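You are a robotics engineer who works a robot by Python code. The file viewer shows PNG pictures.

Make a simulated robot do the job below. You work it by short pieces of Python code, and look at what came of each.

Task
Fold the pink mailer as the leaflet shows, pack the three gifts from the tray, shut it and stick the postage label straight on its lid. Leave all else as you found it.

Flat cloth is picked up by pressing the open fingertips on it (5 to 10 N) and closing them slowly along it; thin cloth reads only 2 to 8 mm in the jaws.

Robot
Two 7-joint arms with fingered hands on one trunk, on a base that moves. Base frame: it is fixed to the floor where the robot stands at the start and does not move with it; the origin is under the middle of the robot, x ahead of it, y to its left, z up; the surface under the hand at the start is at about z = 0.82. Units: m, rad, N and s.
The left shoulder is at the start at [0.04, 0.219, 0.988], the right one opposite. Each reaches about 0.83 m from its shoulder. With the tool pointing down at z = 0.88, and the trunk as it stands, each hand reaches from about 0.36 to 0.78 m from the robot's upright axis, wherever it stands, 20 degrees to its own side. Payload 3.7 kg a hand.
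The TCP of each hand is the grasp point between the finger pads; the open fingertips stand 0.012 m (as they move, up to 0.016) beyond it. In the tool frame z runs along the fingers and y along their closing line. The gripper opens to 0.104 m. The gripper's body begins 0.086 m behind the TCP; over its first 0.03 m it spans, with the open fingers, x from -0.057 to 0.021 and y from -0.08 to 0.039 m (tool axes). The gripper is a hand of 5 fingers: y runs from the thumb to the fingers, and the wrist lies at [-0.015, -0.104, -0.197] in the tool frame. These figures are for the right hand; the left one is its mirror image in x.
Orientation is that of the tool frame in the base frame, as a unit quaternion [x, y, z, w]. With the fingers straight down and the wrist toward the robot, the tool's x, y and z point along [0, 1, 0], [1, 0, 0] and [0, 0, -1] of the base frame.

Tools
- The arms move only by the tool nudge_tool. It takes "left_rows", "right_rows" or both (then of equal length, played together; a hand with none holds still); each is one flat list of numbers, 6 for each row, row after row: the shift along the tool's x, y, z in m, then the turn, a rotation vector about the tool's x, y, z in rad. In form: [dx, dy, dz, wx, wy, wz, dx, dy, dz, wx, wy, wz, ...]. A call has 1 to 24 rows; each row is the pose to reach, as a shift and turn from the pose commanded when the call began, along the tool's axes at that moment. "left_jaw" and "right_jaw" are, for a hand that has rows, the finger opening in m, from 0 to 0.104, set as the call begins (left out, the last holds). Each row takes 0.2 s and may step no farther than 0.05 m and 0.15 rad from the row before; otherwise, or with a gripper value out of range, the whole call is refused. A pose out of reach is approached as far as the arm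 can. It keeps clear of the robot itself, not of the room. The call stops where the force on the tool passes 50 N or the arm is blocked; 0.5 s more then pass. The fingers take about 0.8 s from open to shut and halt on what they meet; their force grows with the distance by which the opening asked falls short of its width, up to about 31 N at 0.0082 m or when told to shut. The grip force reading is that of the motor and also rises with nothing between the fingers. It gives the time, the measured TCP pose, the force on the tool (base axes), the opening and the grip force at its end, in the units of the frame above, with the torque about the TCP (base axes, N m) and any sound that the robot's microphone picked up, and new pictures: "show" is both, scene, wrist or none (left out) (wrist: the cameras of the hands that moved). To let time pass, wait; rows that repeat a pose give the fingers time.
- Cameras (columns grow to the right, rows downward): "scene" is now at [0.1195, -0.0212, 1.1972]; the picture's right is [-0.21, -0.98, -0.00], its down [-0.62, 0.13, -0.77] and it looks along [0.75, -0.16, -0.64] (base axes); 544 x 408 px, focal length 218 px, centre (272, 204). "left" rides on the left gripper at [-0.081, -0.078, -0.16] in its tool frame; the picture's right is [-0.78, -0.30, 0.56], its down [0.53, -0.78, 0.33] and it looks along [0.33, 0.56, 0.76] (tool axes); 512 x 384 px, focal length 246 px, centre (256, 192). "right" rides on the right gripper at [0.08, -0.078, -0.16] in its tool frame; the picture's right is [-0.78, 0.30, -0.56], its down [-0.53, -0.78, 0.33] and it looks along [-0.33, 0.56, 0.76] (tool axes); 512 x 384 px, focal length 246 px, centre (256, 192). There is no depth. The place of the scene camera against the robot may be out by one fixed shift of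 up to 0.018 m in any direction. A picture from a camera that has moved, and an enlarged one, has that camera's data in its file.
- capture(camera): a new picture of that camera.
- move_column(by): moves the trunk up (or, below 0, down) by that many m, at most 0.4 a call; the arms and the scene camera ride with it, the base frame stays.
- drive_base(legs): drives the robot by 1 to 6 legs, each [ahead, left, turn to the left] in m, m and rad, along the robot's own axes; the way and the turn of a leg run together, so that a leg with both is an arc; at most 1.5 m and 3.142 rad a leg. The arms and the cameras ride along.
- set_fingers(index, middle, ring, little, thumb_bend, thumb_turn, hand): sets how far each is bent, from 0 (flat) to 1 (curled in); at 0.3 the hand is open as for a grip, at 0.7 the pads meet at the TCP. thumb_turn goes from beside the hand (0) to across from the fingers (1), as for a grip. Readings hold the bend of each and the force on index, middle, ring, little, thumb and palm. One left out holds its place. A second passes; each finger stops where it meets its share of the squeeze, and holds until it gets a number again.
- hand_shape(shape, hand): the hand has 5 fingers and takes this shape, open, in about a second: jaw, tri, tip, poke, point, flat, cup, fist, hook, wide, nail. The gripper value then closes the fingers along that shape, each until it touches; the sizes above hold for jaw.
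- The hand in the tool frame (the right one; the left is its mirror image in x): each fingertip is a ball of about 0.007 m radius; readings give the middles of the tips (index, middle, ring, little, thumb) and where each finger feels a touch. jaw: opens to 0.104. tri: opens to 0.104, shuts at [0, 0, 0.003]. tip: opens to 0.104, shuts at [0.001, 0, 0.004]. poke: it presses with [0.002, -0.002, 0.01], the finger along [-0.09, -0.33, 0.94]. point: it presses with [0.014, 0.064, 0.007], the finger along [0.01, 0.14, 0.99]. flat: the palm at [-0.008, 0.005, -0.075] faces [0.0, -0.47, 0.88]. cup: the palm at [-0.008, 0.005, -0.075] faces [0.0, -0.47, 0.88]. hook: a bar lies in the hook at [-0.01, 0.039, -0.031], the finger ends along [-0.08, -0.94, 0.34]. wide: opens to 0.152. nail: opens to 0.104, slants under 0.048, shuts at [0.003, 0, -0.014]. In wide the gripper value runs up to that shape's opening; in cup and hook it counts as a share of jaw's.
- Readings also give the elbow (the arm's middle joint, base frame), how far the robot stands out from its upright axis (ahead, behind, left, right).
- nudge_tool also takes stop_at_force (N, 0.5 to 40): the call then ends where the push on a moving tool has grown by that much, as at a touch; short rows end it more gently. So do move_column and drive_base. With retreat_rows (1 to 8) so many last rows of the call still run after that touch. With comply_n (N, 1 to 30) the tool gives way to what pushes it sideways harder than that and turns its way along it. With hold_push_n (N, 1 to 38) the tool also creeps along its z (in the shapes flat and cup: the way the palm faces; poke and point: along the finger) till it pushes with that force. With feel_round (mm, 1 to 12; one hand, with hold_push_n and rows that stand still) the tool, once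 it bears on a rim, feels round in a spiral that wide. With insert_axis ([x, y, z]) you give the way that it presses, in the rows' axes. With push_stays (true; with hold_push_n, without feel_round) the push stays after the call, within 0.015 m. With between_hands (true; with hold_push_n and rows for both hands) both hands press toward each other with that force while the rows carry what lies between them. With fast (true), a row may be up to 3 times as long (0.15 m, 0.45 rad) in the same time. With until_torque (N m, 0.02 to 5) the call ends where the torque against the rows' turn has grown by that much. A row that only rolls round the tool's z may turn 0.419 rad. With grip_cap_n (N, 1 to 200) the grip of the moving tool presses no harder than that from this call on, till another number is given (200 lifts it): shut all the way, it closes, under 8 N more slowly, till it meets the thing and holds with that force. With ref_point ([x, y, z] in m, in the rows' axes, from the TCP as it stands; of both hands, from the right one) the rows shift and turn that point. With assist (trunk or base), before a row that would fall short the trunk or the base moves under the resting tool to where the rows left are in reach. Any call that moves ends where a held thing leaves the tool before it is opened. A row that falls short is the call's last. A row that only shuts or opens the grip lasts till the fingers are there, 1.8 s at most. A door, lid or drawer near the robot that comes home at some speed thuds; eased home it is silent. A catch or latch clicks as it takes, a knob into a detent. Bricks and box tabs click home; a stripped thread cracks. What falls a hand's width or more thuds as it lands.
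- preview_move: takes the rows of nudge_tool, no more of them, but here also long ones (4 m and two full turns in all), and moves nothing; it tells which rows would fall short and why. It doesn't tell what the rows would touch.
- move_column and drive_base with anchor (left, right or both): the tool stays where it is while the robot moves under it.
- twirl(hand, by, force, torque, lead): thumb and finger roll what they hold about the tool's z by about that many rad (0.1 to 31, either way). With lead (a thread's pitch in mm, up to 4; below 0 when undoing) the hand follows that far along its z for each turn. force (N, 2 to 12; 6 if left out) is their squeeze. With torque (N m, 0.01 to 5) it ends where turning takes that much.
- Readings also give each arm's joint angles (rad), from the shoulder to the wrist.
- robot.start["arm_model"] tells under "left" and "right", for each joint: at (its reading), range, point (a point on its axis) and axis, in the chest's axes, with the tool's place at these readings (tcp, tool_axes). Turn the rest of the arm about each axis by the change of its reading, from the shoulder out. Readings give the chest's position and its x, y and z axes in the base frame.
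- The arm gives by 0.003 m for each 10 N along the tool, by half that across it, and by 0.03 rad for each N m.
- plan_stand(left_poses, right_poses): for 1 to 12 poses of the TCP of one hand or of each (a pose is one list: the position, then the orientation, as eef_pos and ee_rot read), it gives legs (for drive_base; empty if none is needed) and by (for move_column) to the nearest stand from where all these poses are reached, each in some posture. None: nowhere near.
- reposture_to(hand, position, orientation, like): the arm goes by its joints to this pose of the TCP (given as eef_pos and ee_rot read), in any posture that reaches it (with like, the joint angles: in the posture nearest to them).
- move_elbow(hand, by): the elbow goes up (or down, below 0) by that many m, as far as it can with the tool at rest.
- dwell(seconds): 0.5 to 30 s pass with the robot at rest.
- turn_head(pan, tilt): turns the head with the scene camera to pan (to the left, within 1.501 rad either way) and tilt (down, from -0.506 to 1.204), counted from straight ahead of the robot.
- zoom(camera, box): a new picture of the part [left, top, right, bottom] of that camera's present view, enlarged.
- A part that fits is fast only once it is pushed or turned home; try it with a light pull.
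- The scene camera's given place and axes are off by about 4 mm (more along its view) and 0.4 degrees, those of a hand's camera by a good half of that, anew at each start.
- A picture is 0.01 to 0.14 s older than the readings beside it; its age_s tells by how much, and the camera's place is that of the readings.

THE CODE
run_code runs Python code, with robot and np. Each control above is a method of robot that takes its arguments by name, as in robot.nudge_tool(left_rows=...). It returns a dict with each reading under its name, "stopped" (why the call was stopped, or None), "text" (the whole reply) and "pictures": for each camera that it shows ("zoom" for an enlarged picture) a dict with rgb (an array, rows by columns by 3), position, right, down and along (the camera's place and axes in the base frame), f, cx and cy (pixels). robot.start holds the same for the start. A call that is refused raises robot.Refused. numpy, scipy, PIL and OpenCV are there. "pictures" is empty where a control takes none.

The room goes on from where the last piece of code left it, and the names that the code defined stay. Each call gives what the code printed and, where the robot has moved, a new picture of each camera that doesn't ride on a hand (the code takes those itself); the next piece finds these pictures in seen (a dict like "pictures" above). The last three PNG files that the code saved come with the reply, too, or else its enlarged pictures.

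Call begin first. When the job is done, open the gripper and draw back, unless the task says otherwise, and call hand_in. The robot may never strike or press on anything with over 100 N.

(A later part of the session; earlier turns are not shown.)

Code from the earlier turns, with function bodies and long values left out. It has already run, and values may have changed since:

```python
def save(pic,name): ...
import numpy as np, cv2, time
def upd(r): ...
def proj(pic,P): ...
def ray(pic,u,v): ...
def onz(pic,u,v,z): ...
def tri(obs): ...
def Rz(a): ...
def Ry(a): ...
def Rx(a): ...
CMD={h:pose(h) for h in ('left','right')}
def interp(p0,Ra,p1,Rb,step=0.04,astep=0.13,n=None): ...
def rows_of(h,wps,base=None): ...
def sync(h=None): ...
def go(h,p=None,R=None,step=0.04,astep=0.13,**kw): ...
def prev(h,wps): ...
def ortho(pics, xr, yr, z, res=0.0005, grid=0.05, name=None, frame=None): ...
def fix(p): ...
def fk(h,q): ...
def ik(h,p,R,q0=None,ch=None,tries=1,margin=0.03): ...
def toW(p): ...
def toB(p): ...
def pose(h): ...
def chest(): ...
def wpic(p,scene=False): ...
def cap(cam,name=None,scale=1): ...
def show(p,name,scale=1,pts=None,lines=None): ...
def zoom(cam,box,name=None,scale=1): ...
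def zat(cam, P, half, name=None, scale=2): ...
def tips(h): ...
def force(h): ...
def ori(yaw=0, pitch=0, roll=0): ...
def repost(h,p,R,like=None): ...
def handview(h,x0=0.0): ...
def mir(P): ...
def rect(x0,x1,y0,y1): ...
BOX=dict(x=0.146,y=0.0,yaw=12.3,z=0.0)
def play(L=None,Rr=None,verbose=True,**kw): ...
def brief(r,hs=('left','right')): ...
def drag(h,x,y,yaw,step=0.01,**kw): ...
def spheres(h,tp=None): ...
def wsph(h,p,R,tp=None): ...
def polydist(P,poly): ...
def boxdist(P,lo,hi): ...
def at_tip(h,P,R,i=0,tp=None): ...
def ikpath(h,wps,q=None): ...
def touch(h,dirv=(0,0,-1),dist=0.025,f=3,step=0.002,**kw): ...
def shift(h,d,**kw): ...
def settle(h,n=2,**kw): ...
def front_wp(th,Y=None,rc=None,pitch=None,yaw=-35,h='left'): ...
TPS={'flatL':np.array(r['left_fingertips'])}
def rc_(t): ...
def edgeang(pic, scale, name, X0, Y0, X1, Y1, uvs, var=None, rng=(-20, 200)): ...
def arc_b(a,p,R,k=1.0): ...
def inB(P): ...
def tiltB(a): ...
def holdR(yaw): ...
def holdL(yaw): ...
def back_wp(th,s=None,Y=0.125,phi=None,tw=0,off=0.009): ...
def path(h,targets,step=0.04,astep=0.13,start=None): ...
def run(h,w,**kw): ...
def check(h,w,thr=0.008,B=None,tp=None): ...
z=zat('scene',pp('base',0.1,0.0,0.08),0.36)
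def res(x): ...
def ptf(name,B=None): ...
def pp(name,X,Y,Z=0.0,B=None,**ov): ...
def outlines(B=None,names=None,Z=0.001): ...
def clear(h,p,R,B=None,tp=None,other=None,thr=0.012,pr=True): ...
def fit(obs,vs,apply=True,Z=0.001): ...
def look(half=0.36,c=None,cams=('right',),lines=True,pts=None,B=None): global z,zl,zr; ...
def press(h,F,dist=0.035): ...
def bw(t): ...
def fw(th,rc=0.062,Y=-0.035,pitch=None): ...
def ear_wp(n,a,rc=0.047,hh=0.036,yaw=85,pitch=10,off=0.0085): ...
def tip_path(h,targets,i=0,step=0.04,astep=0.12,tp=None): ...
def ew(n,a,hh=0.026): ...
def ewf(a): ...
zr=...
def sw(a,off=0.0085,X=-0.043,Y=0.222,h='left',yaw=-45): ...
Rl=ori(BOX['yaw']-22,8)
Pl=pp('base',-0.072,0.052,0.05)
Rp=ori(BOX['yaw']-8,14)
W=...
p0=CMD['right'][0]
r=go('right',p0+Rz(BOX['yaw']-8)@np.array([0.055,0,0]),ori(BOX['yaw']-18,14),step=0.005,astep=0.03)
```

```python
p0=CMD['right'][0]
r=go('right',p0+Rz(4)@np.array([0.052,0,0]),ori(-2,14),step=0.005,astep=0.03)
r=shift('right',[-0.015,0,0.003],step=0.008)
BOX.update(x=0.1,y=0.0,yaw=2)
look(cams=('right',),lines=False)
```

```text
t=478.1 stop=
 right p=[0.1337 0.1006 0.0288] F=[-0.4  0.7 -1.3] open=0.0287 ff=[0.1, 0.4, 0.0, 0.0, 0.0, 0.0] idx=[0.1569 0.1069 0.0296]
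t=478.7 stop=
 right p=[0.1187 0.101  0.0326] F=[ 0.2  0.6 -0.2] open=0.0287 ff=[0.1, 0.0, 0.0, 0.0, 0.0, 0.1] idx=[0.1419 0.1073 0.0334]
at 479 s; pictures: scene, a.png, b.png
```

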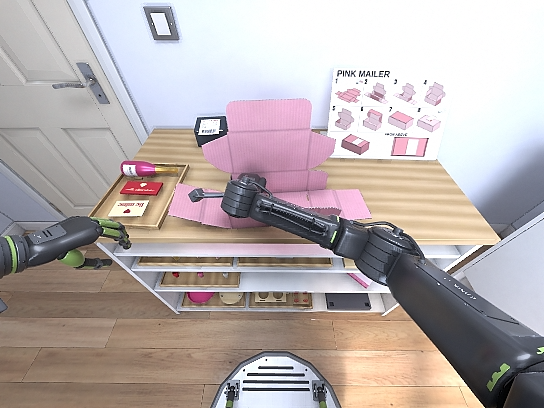

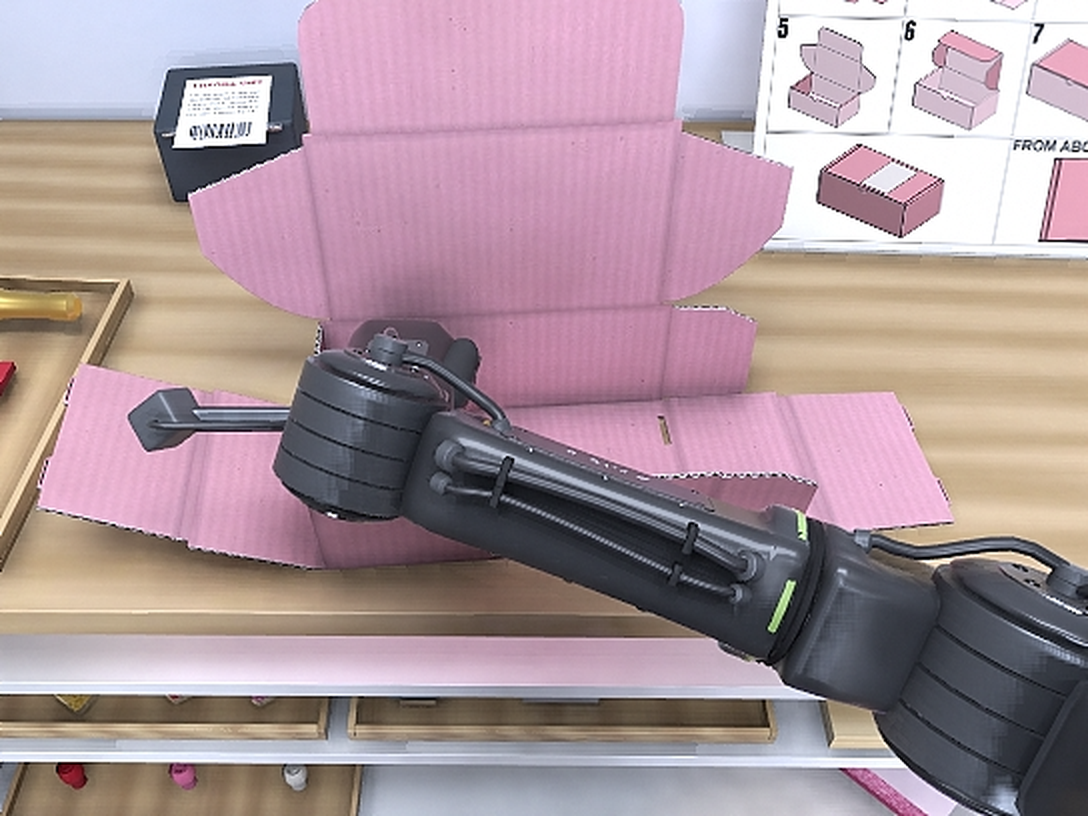

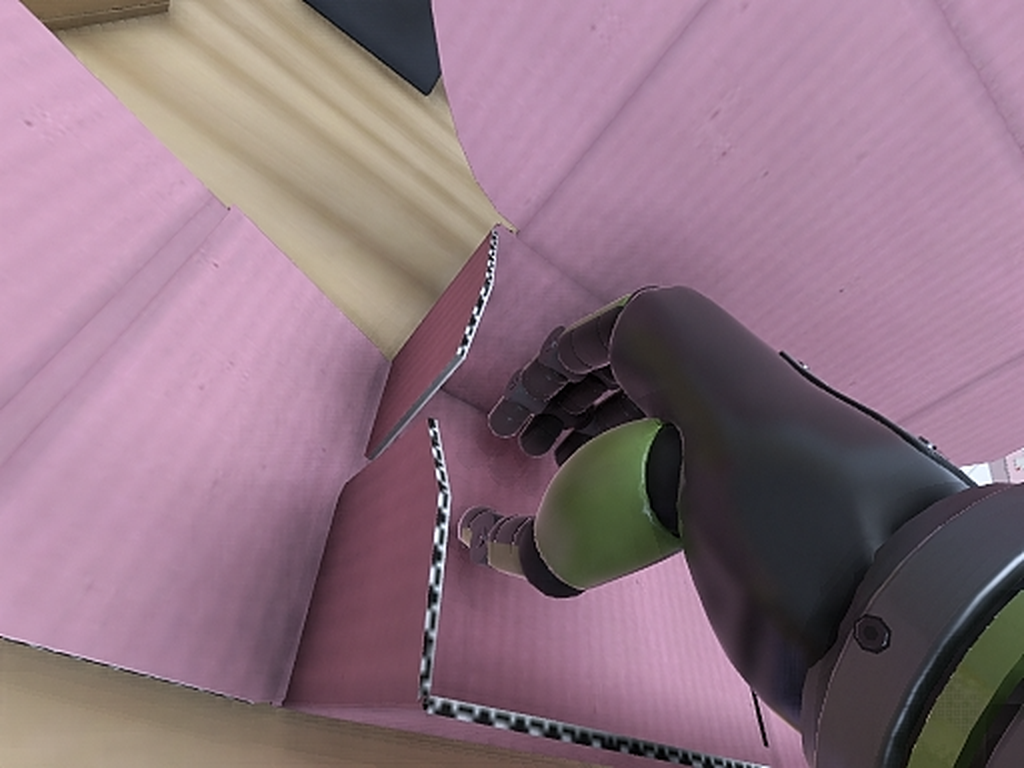

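```python
fit([(z,2,'sil',-0.0615,0.297,39,508),(z,2,'sil',0.0615,0.297,80,364),(z,2,'sir',0.0615,-0.297,893,393),(z,2,'sir',-0.0615,-0.297,952,521),(z,2,'base',-0.0675,0.1245,320,569),(z,2,'lid',0.281,-0.113,681,121),(z,2,'lid',0.281,0.113,305,135),(z,2,'ebr',0.133,-0.185,756,322),(z,2,'b',0.151,0.122,321,321),(z,2,'efr',-0.133,-0.185,817,485),
 (zr,2,'f',-0.151,0.122,427,706),(zr,2,'base',-0.0675,0.1245,284,706),(zr,2,'b',0.151,0.122,498,227),(zr,2,'sol',0.0685,0.209,231,206)],['x','y','yaw','b','lid','f','sol'])
Rp=ori(BOX['yaw'],5)
Pg=pp('base',-0.071,-0.085,0.04)
W=path('right',[(pp('base',0.005,0.06,0.04),ori(BOX['yaw'],8)),(pp('base',0.0,0.05,0.12),Rp),(Pg+[0,0,0.08],Rp),(Pg,Rp)],step=0.025); check('right',W,thr=0.006)
r=run('right',W)
p0=CMD['right'][0]
r=go('right',p0+Rz(-3)@np.array([-0.066,0,0]),ori(-9,5),step=0.005,astep=0.03)
r=shift('right',[0.011,0,0.0],step=0.006)
BOX.update(x=0.07,yaw=-10)
look(cams=('right',),lines=False)
```

```text
{'x': 0.1117, 'y': 0.026, 'yaw': 4.8782, 'b': 81.1708, 'lid': 1.7413, 'f': 83.5725, 'sol': 23.33} res mm [2.6 1.  1.  1.7 1.5 0.2 0.4 1.7 1.9 1.7 0.3 3.3 0.5 3.3]
every row is in reach
t=482.5 stop=
 right p=[ 0.0485 -0.0668  0.0422] F=[-0.6  0.5 -0.2] open=0.0287 ff=[0.0, 0.0, 0.0, 0.0, 0.0, 0.1] idx=[ 0.0706 -0.0578  0.0393]
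t=485.8 stop=
 right p=[-0.0185 -0.0631  0.0442] F=[0.7 0.2 0.5] open=0.0290 ff=[0.0, 0.1, 0.1, 0.0, 0.0, 0.1] idx=[ 0.0052 -0.0597  0.0414]
t=486.7 stop=
 right p=[-0.007  -0.0625  0.0439] F=[ 0.3 -0.8 -0.7] open=0.0290 ff=[0.1, 0.1, 0.1, 0.1, 0.1, 0.0] idx=[ 0.0167 -0.0592  0.0411]
at 487 s; pictures: scene, a.png, b.png
```

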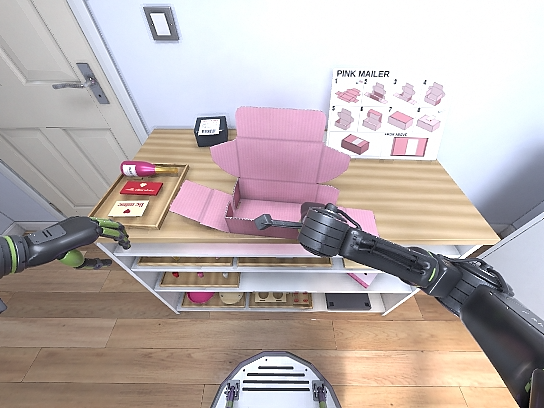

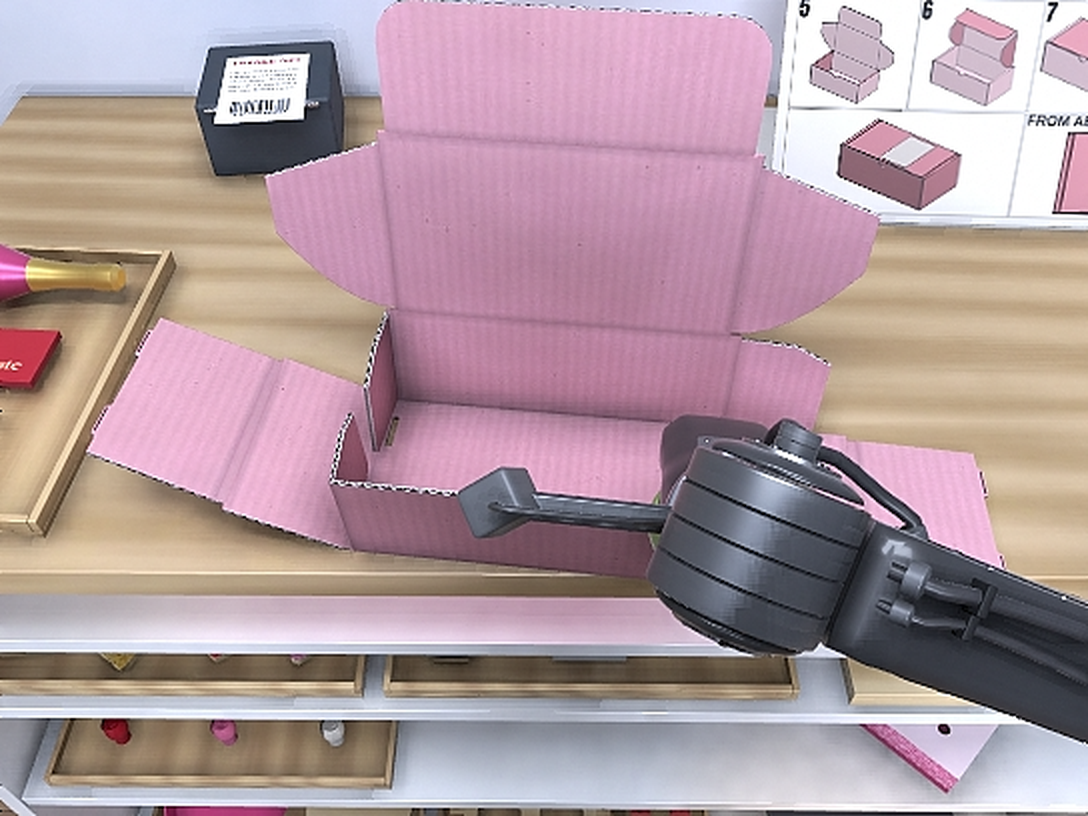

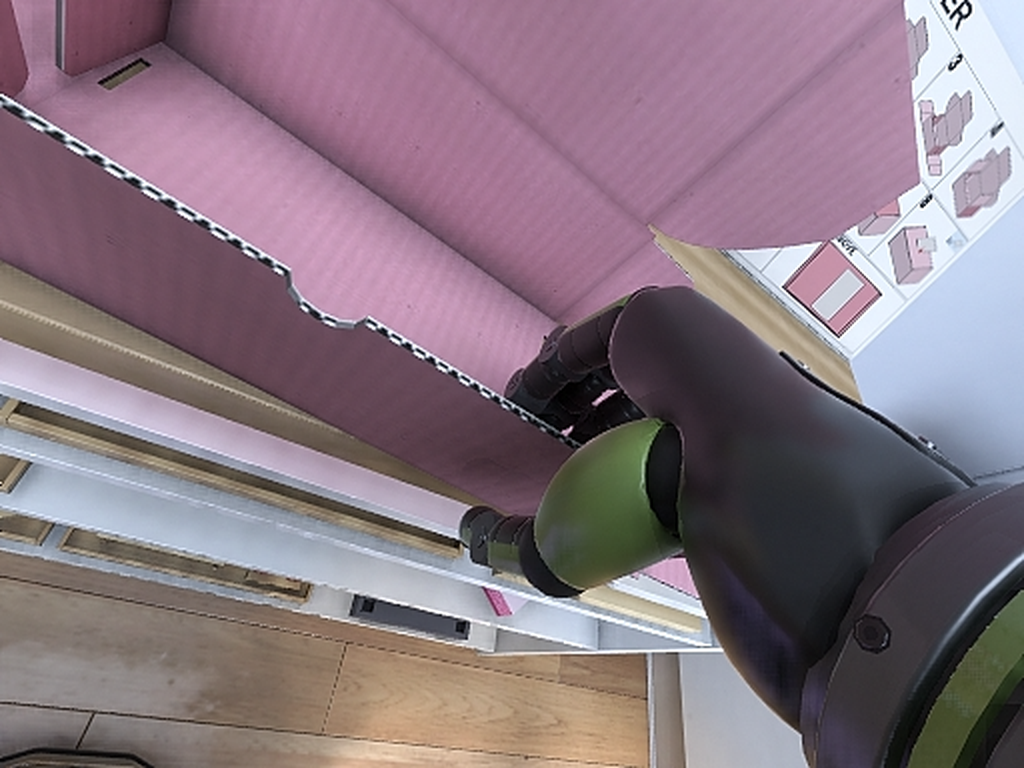

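```python
p0=CMD['right'][0]
r=go('right',p0+Rz(-9)@np.array([-0.034,0,0]),ori(-12,5),step=0.005,astep=0.03)
r=shift('right',[0.011,0,0.0],step=0.006)
r=shift('right',[0.0,0,0.08],step=0.03)
r=go('right',[0.0,-0.27,0.15],ori(40,5))
BOX.update(x=0.065,yaw=-10)
look(cams=('right',),lines=False)
```

```text
t=488.5 stop=
 right p=[-0.0413 -0.0562  0.0411] F=[0.6 0.4 0.9] open=0.0290 ff=[0.1, 0.2, 0.0, 0.0, 0.1, 0.1] idx=[-0.0175 -0.054   0.0384]
t=489.2 stop=
 right p=[-0.0303 -0.0569  0.044 ] F=[-0.7 -0.3  0.6] open=0.0290 ff=[0.0, 0.1, 0.0, 0.1, 0.1, 0.0] idx=[-0.0065 -0.0547  0.0412]
t=490.3 stop=
 right p=[-0.0314 -0.0581  0.1224] F=[ 0.4  0.4 -0.3] open=0.0290 ff=[0.1, 0.0, 0.0, 0.1, 0.0, 0.1] idx=[-0.0076 -0.0559  0.1196]
t=492.8 stop=
 right p=[-0.0031 -0.2736  0.1515] F=[-0.4  0.8  0.6] open=0.0290 ff=[0.1, 0.0, 0.1, 0.0, 0.1, 0.0] idx=[ 0.0099 -0.2536  0.1486]
at 493 s; pictures: scene, a.png, b.png
```

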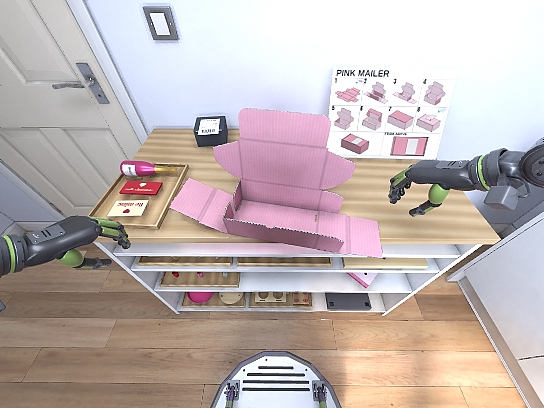

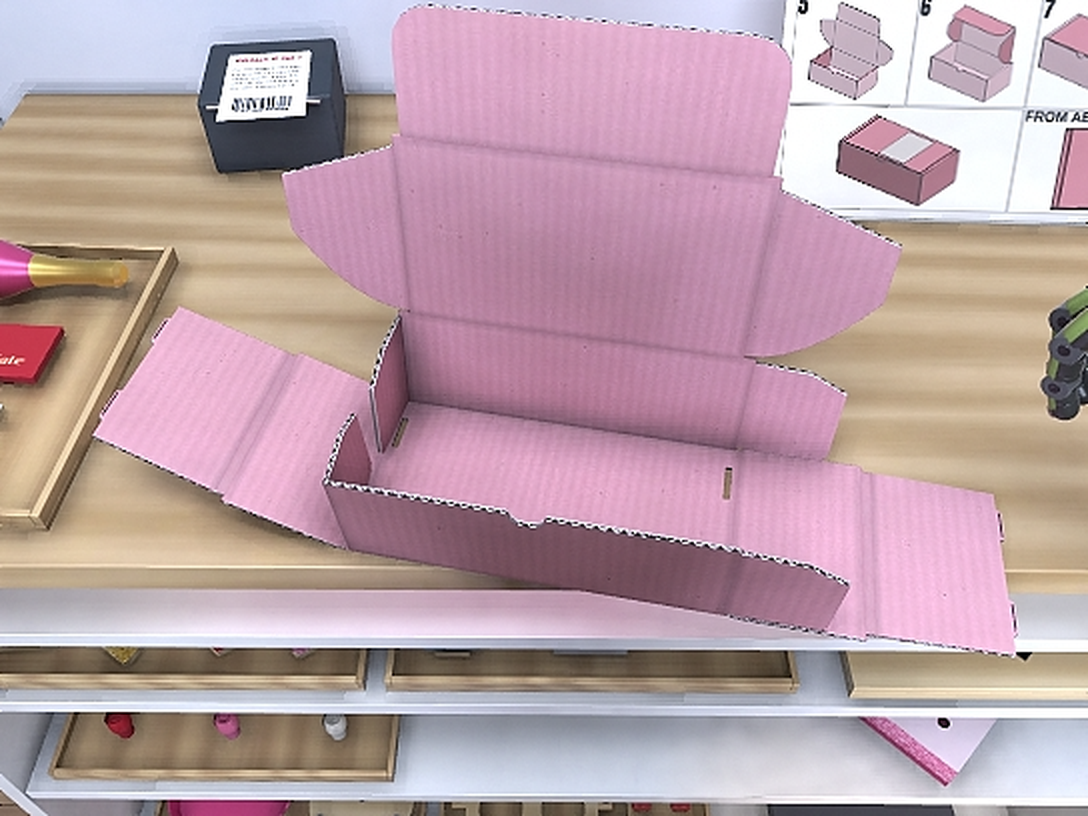

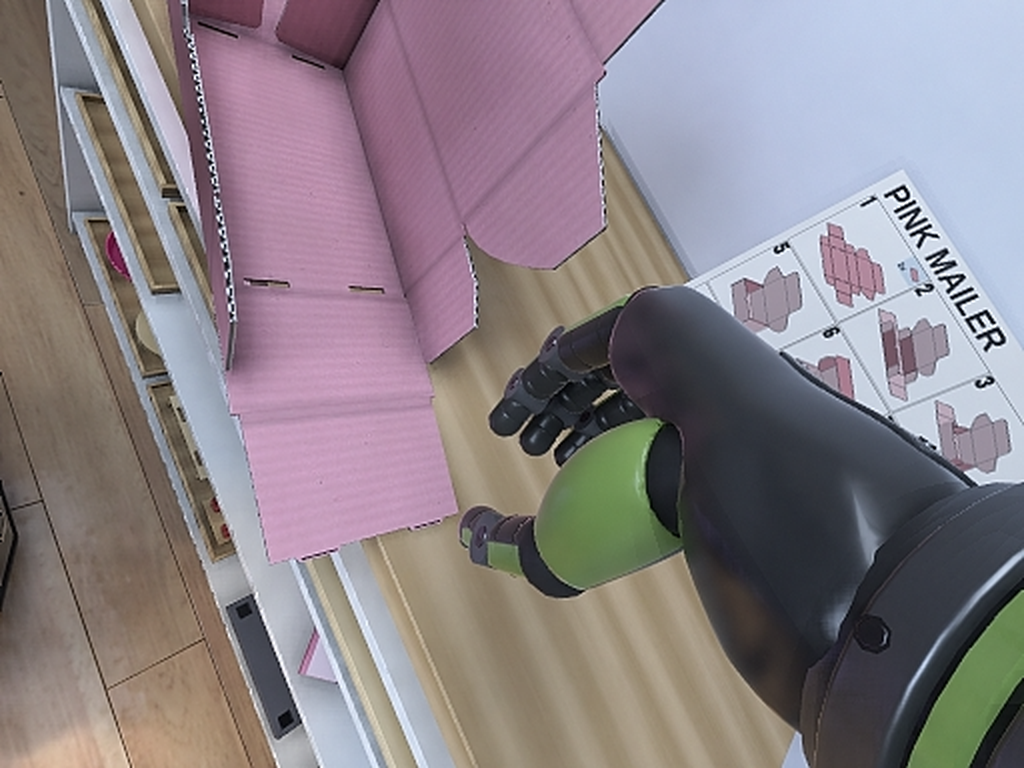

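```python
fit([(z,2,'sil',-0.0615,0.297,94,435),(z,2,'sil',0.0615,0.297,179,308),(z,2,'sir',0.0615,-0.297,993,495),(z,2,'sir',-0.0615,-0.297,1016,654),(z,2,'base',-0.0675,0.1245,346,548),(z,2,'lid',0.281,-0.113,781,179),(z,2,'lid',0.281,0.113,394,135),(z,2,'ebr',0.133,-0.185,846,394),(z,2,'f',-0.151,0.122,327,482),(z,2,'efr',-0.133,-0.185,848,585),
 (zr,2,'sir',0.0615,-0.297,458,511),(zr,2,'sir',-0.0615,-0.297,271,562),(zr,2,'ebr',0.133,-0.185,476,328),(zr,2,'base',0.049,0.118,324,67),(zr,2,'base',0.049,-0.118,383,290)],['x','y','yaw','b','lid','f','sol'])
r=settle('left',4,left_jaw=0.045)
Ph=pp('base',-0.001,0.005,0.011); Rh=holdL(BOX['yaw'])
W=path('left',[([0.02,0.33,0.14],ori(-40,8)),(pp('base',-0.012,0.15,0.13),ori(-30,4)),(pp('base',-0.008,0.005,0.125),Rh),(pp('base',-0.004,0.005,0.06),Rh),(Ph+[0,0,0.012],Rh)],step=0.035); check('left',W,thr=0.006); print(len(W))
```

```text
{'x': 0.0596, 'y': 0.0159, 'yaw': -10.8238, 'b': 83.7688, 'lid': 1.7242, 'f': 82.6229, 'sol': 23.1585} res mm [1.9 1.  2.  0.8 1.6 0.3 0.1 1.9 2.8 2.9 1.  1.8 0.8 0.6 0.8]
t=494.8 stop=
 left p=[-0.101   0.3604  0.1018] F=[-0.3  0.5  0.6] open=0.0431 ff=[0.1, 0.0, 0.0, 0.1, 0.0, 0.0] idx=[-0.0804  0.3387  0.1062]
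every row is in reach
19
at 495 s; pictures: scene
```

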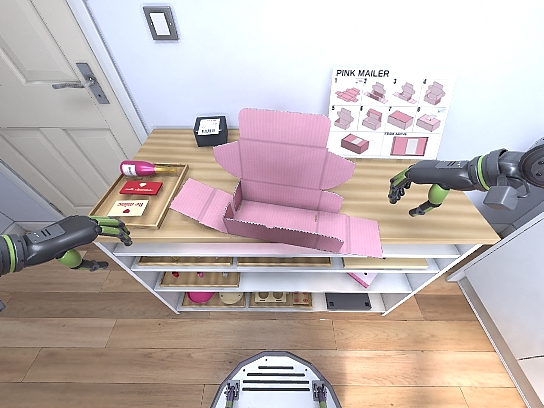

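```python
Ph=pp('base',0.001,0.04,0.011)
W=path('left',[([0.02,0.33,0.14],ori(-40,8)),(pp('base',-0.012,0.15,0.13),ori(-30,4)),(pp('base',-0.008,0.04,0.125),Rh),(pp('base',-0.004,0.04,0.06),Rh),(Ph+[0,0,0.012],Rh)],step=0.035)
r=run('left',W)
r=settle('left',5,left_jaw=0.084)
r=press('left',22); print(inB(tips('left')),tips('left')[4])
upd(robot.hand_shape(shape='point',hand='right')); r=upd(robot.set_fingers(index=0.0,hand='right')); r=upd(robot.dwell(seconds=0.5)); TPS['ptR']=np.array(r['right_fingertips']); print(TPS['ptR'],r['left_finger forces'])
look(cams=('left','right'),pts=tips('left'))
```

```text
t=500.3 stop=
 left p=[0.0669 0.0533 0.0239] F=[0.2 0.2 0.5] open=0.0431 ff=[0.0, 0.0, 0.1, 0.0, 0.1, 0.0] idx=[0.0946 0.0417 0.0214]
t=501.9 stop=
 left p=[0.0668 0.0535 0.0239] F=[ 0.2  1.1 -0.2] open=0.0848 ff=[0.0, 0.0, 0.0, 0.0, 0.0, 0.1] idx=[0.1138 0.0382 0.0213]
 ! left err 0.0245 0.007
 ! left err 0.0125 0.006
t=506.7 stop=
 left p=[0.0683 0.0534 0.0153] F=[-1.   1.6 20.1] open=0.0854 ff=[0.1, 5.1, 0.0, 0.0, 15.9, 0.0] idx=[0.1117 0.0391 0.0117]
[[ 0.0468  0.0326  0.0102]
 [ 0.0501  0.0501  0.0102]
 [ 0.0503  0.0658  0.0146]
 [ 0.0506  0.0817  0.0283]
 [-0.0492  0.039   0.0095]] [0.0186 0.0634 0.011 ]
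[[ 0.0125  0.0963 -0.026 ]
 [-0.01   -0.0075 -0.0569]
 [-0.0249 -0.01   -0.0623]
 [-0.0369 -0.0099 -0.0653]
 [ 0.019   0.0329 -0.0259]] [0.0, 5.8, 0.0, 0.1, 14.3, 0.0]
at 511 s; pictures: scene, a.png, b.png, c.png
```

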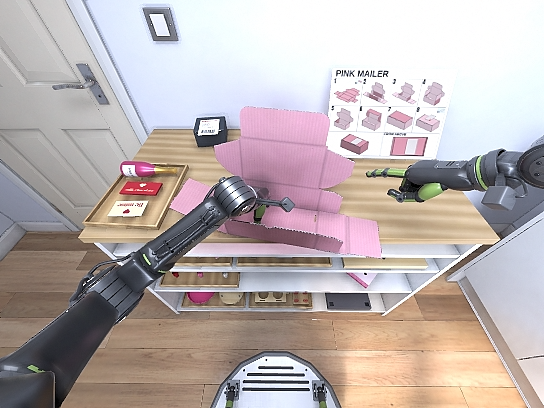

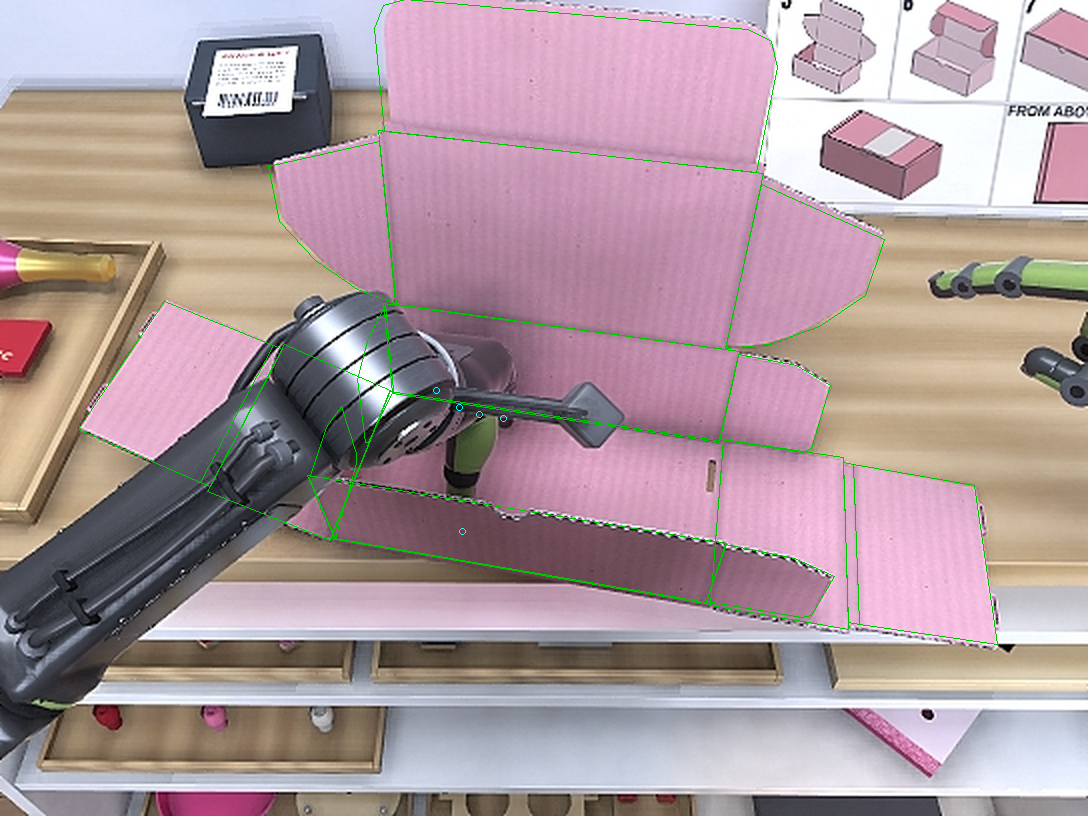

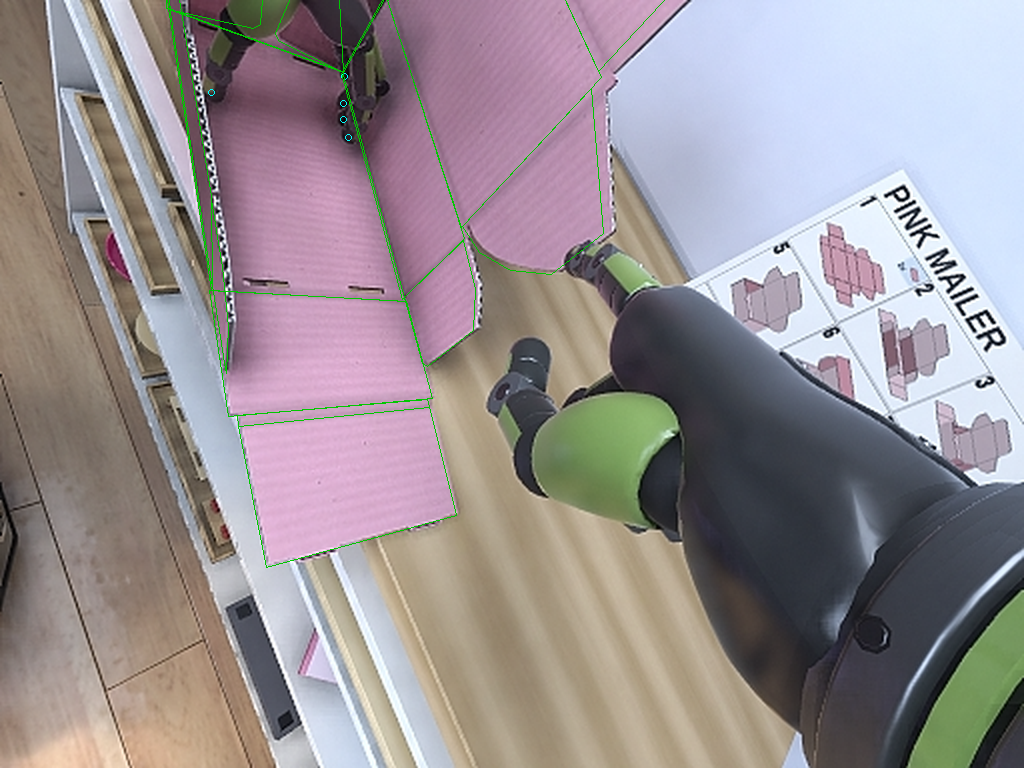

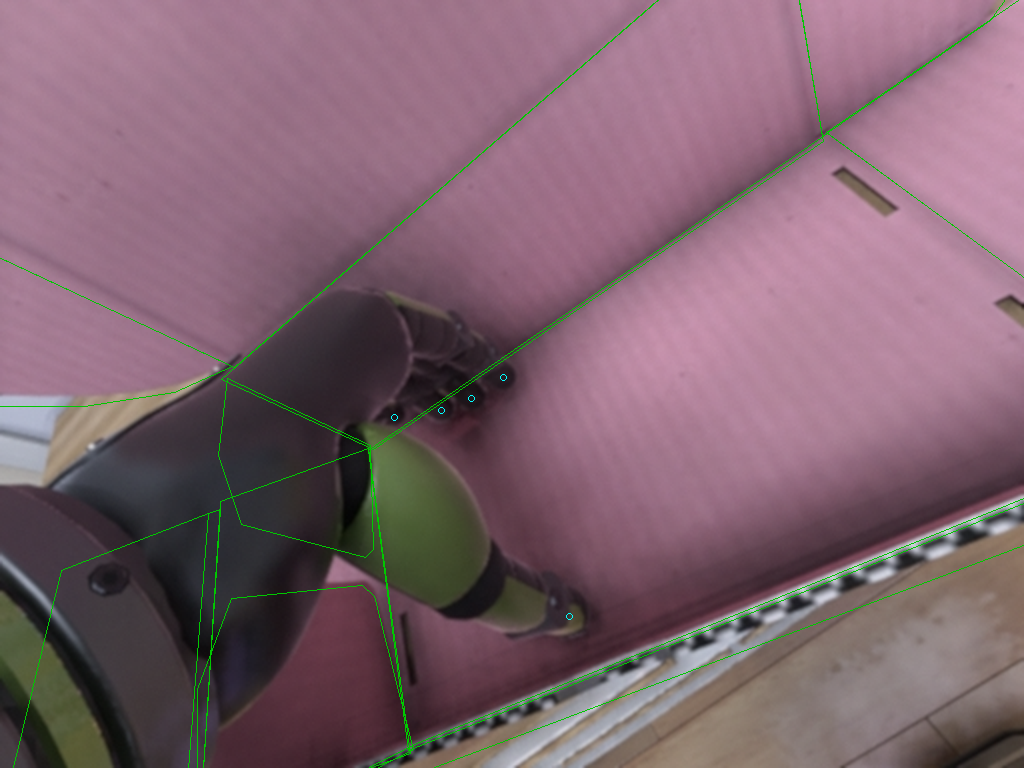

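```python
p,R=CMD['left']; r=go('left',p-[0,0,0.011],Rz(BOX['yaw'])@Ry(1.2)@Rz(-BOX['yaw'])@R,step=0.004) if force('left')[2]<12 else go('left',p,Rz(BOX['yaw'])@Ry(1.2)@Rz(-BOX['yaw'])@R)
r=settle('left',2)
Yb=Rz(BOX['yaw'])[:,1]
w0=ew('ebr',-22)
W=tip_path('right',[at_tip('right',pp('base',0.07,-0.235,0.13),w0[1]),(w0[0]-Yb*0.04+[0,0,0.025],w0[1]),w0]); check('right',W)
ikpath('right',W+[ew('ebr',a) for a in (0,40,80,130)]);
```

```text
t=511.5 stop=
 left p=[0.069  0.0525 0.0131] F=[-0.2  1.8 19.4] open=0.0834 ff=[0.0, 9.3, 0.1, 0.1, 10.9, 0.0] idx=[0.1136 0.0381 0.0082]
t=512.4 stop=
 left p=[0.0683 0.0524 0.0134] F=[-1.7  0.5 19.2] open=0.0833 ff=[0.0, 9.5, 0.0, 0.0, 10.1, 0.0] idx=[0.111  0.0373 0.01  ]
every row is in reach
ik err mm [0. 0. 0. 0. 0. 0. 0. 0. 0. 0. 0. 0. 0. 0. 0.] [ 1.12  0.88 -1.35  1.48  1.89 -0.94 -0.99]
at 512 s; pictures: scene
```

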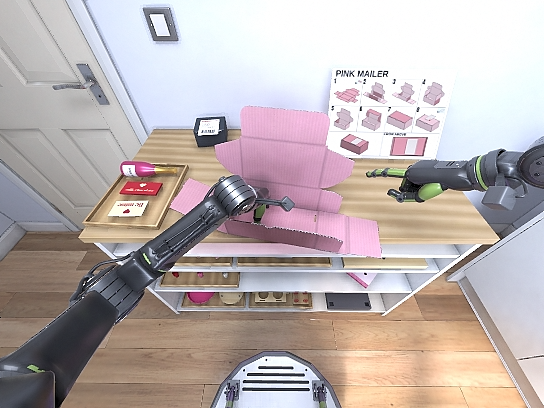

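```python
r=run('right',W)
r=play(None,[ew('ebr',a) for a in np.linspace(-22,45,10)[1:]]+[ew('ebr',45)]); print(inB(tips('right')[0]),r['left_finger forces'])
if r['right_finger forces'][0]<3:
    r=play(None,[ew('ebr',a) for a in np.linspace(45,128,14)[1:]]+[ew('ebr',128)]*2); print(inB(tips('right')[0]),r['left_finger forces'])
    BOX['ebr']=122; zl=cap('left'); show(zl,'d.png',2,lines=outlines())
    r=play(None,[ew('ebr',a) for a in np.linspace(128,62,7)[1:]]+[ew('ebr',62)])
BOX['ebr']=88
look(cams=('left',),pts=tips('right'))
```

```text
t=515.3 stop=
 right p=[ 0.1083 -0.2573 -0.0054] F=[ 0.1  0.5 -0.1] open=0.0487 ff=[0.1, 0.1, 0.0, 0.1, 0.0, 0.0] idx=[ 0.1173 -0.1626  0.0271]
t=517.8 stop=
 right p=[ 0.0556 -0.247  -0.0051] F=[ 0.1 -1.1  0.5] open=0.0478 ff=[0.7, 0.1, 0.1, 0.0, 0.0, 0.0] idx=[ 0.0672 -0.1545  0.0232]
[[ 0.0395 -0.1659  0.0217]] [0.1, 11.6, 0.1, 0.0, 9.8, 0.1]
t=521.3 stop=
 right p=[ 0.0563 -0.1855 -0.0049] F=[-0.9 -1.8  0.2] open=0.0534 ff=[1.2, 0.0, 0.0, 0.0, 0.0, 0.0] idx=[ 0.0714 -0.0886  0.0317]
[[ 0.0313 -0.1004  0.0302]] [0.0, 10.5, 0.0, 0.1, 9.2, 0.0]
t=523.7 stop=
 right p=[ 0.0476 -0.2346 -0.0045] F=[-0.4  0.4 -0.2] open=0.0489 ff=[0.1, 0.0, 0.0, 0.0, 0.1, 0.0] idx=[ 0.057  -0.1404  0.0264]
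at 524 s; pictures: scene, d.png, a.png, c.png
```

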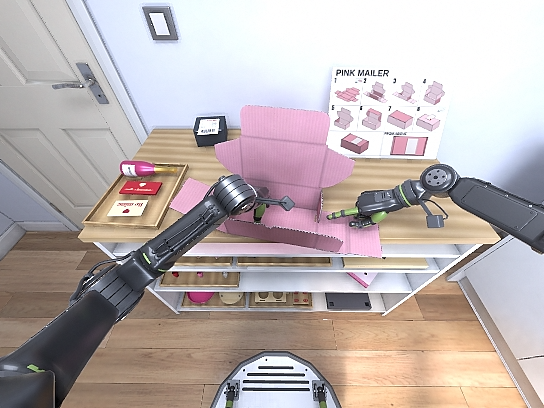

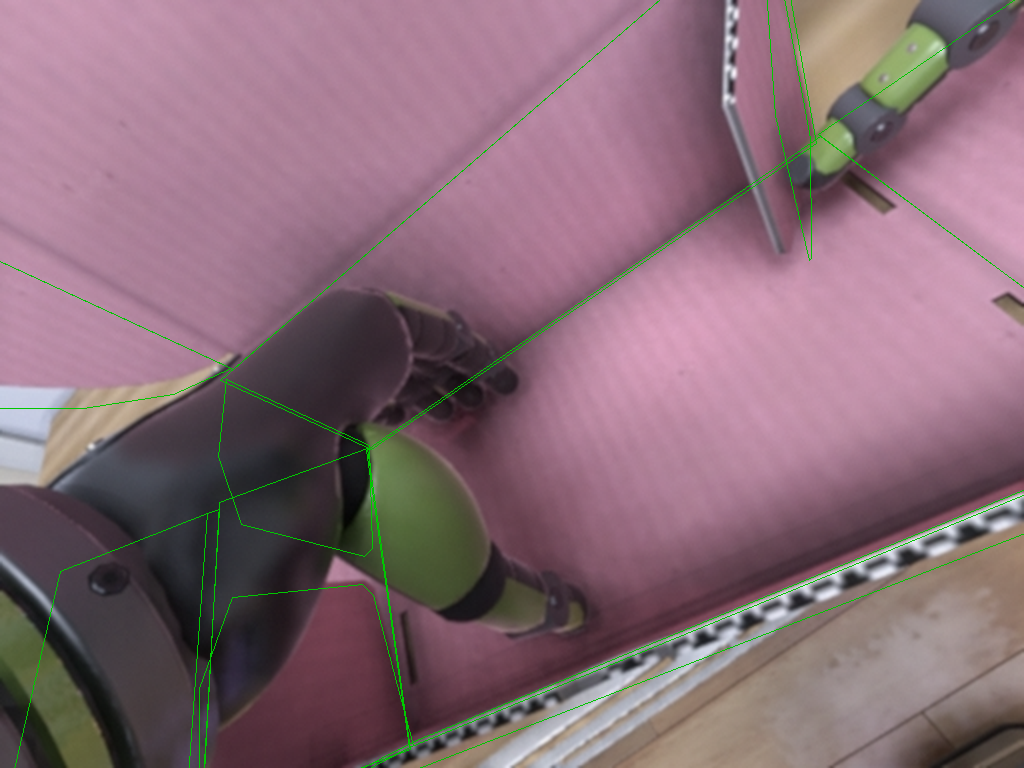

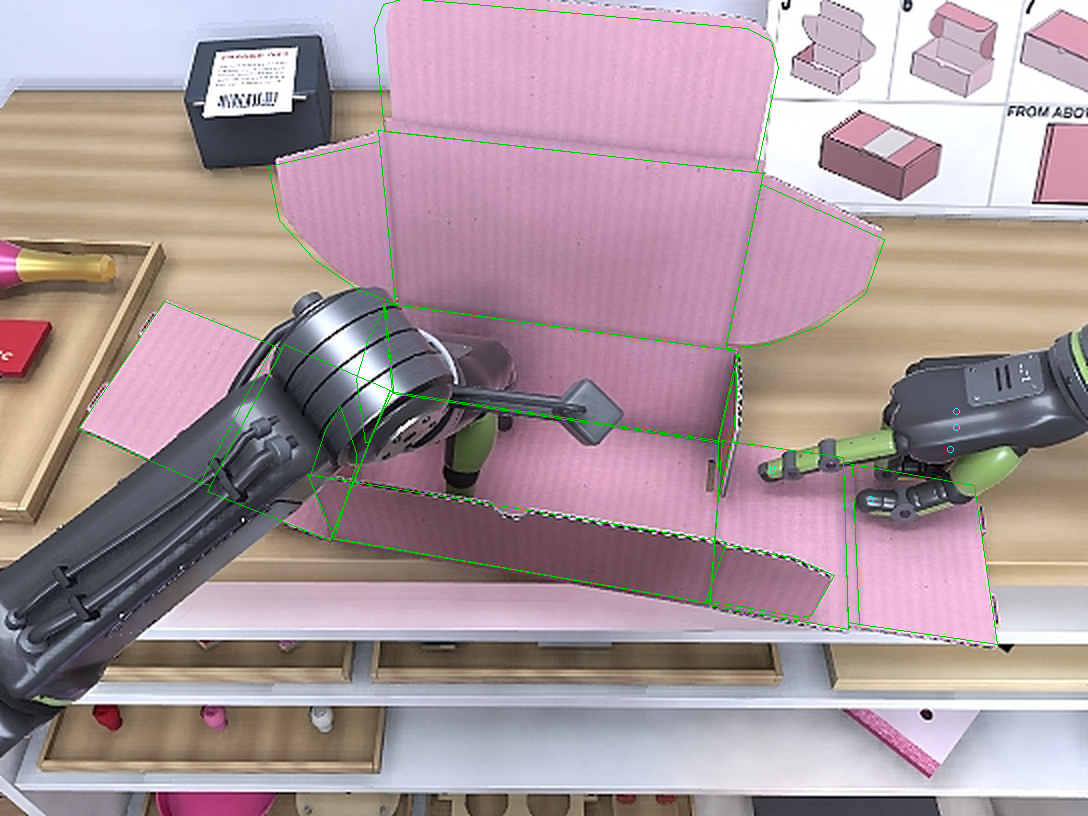

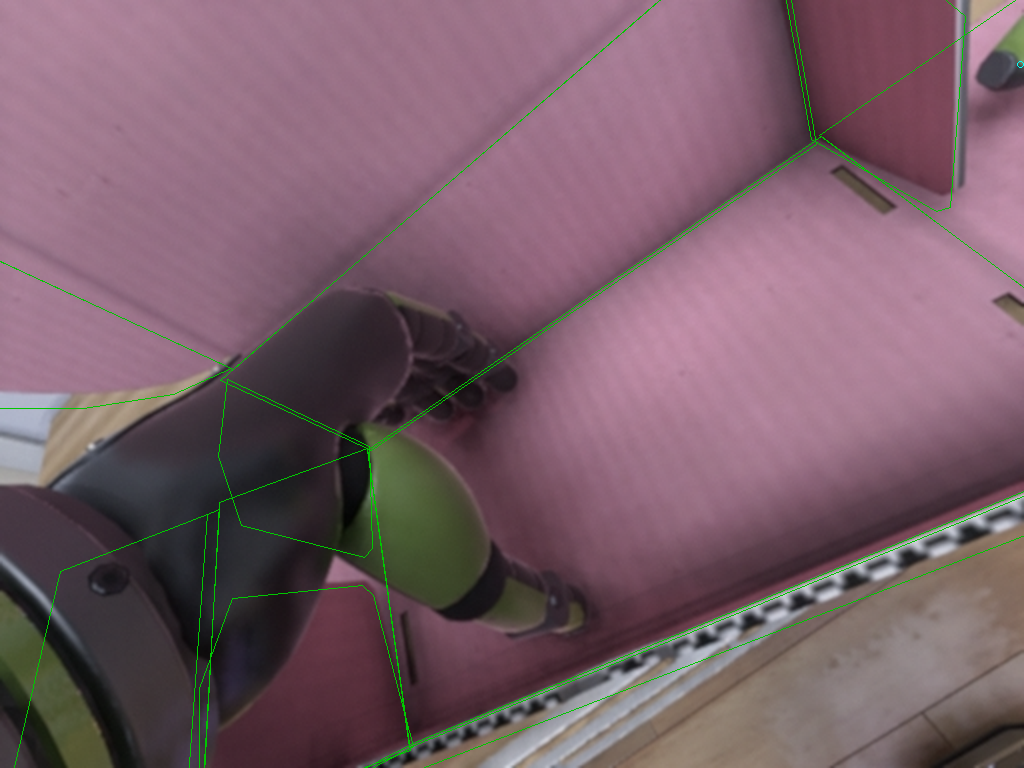

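```python
BOX.update(ebr=85,b=82.5,f=84)
def ewf(a,n='efr'): return ear_wp(n,a,rc=np.interp(a,[60,100],[0.051,0.043]),hh=0.02,yaw=np.interp(a,[0,90],[84,92]),pitch=0)
w0=ewf(-20)
W=tip_path('right',[at_tip('right',pp('base',0.02,-0.2,0.04),CMD['right'][1]),at_tip('right',pp('base',-0.04,-0.212,0.04),w0[1]),(w0[0]-Yb*0.04+[0,0,0.015],w0[1]),w0],step=0.03); check('right',W)
r=run('right',W)
r=play(None,[ewf(a) for a in np.linspace(-20,25,7)[1:]]+[ewf(25)]); print(inB(tips('right')[0]),r['left_finger forces'])
if r['right_finger forces'][0]<3:
    r=play(None,[ewf(a) for a in np.linspace(25,80,8)[1:]]+[ewf(80)]); print(inB(tips('right')[0]),r['left_finger forces'])
if r['right_finger forces'][0]<3:
    r=play(None,[ewf(a) for a in np.linspace(80,127,7)[1:]]+[ewf(127)]*2); print(inB(tips('right')[0]),r['left_finger forces'])
    BOX['efr']=122; zl=cap('left'); show(zl,'d.png',2,lines=outlines())
    r=play(None,[ewf(a) for a in np.linspace(127,62,7)[1:]]+[ewf(62)])
BOX['efr']=88
look(cams=('left',),pts=tips('right'))
```

```text
every row is in reach
t=526.0 stop=
 right p=[-0.0797 -0.2249 -0.0043] F=[-0.2  0.  -0.3] open=0.0489 ff=[0.0, 0.0, 0.1, 0.1, 0.0, 0.1] idx=[-0.0633 -0.1297  0.0199]
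t=528.6 stop=
 right p=[-0.0383 -0.2398 -0.0037] F=[-1.6 -0.5  0.5] open=0.0539 ff=[1.5, 0.0, 0.2, 0.1, 0.1, 0.0] idx=[-0.0263 -0.1385  0.0294]
[[-0.0553 -0.1677  0.0279]] [0.0, 8.4, 0.1, 0.1, 10.9, 0.0]
t=531.0 stop=
 right p=[ 0.005  -0.2145 -0.0042] F=[-0.  -0.9  0.2] open=0.0519 ff=[0.9, 0.0, 0.1, 0.0, 0.0, 0.1] idx=[ 0.0019 -0.1126  0.0252]
[[-0.0325 -0.137   0.0237]] [0.1, 8.6, 0.0, 0.0, 11.4, 0.0]
t=533.1 stop=
 right p=[ 0.0091 -0.1813 -0.0053] F=[ 0.9 -1.6 -1.1] open=0.0466 ff=[2.0, 0.1, 0.1, 0.0, 0.0, 0.1] idx=[ 0.0056 -0.0858  0.0171]
[[-0.0339 -0.11    0.0156]] [0.0, 9.5, 0.1, 0.1, 11.0, 0.0]
t=535.6 stop=
 right p=[-0.0044 -0.2281 -0.0046] F=[-0.1  0.1 -0.9] open=0.0488 ff=[0.1, 0.0, 0.1, 0.0, 0.0, 0.0] idx=[ 0.0015 -0.1312  0.0201]
at 536 s; pictures: scene, d.png, a.png, c.png
```

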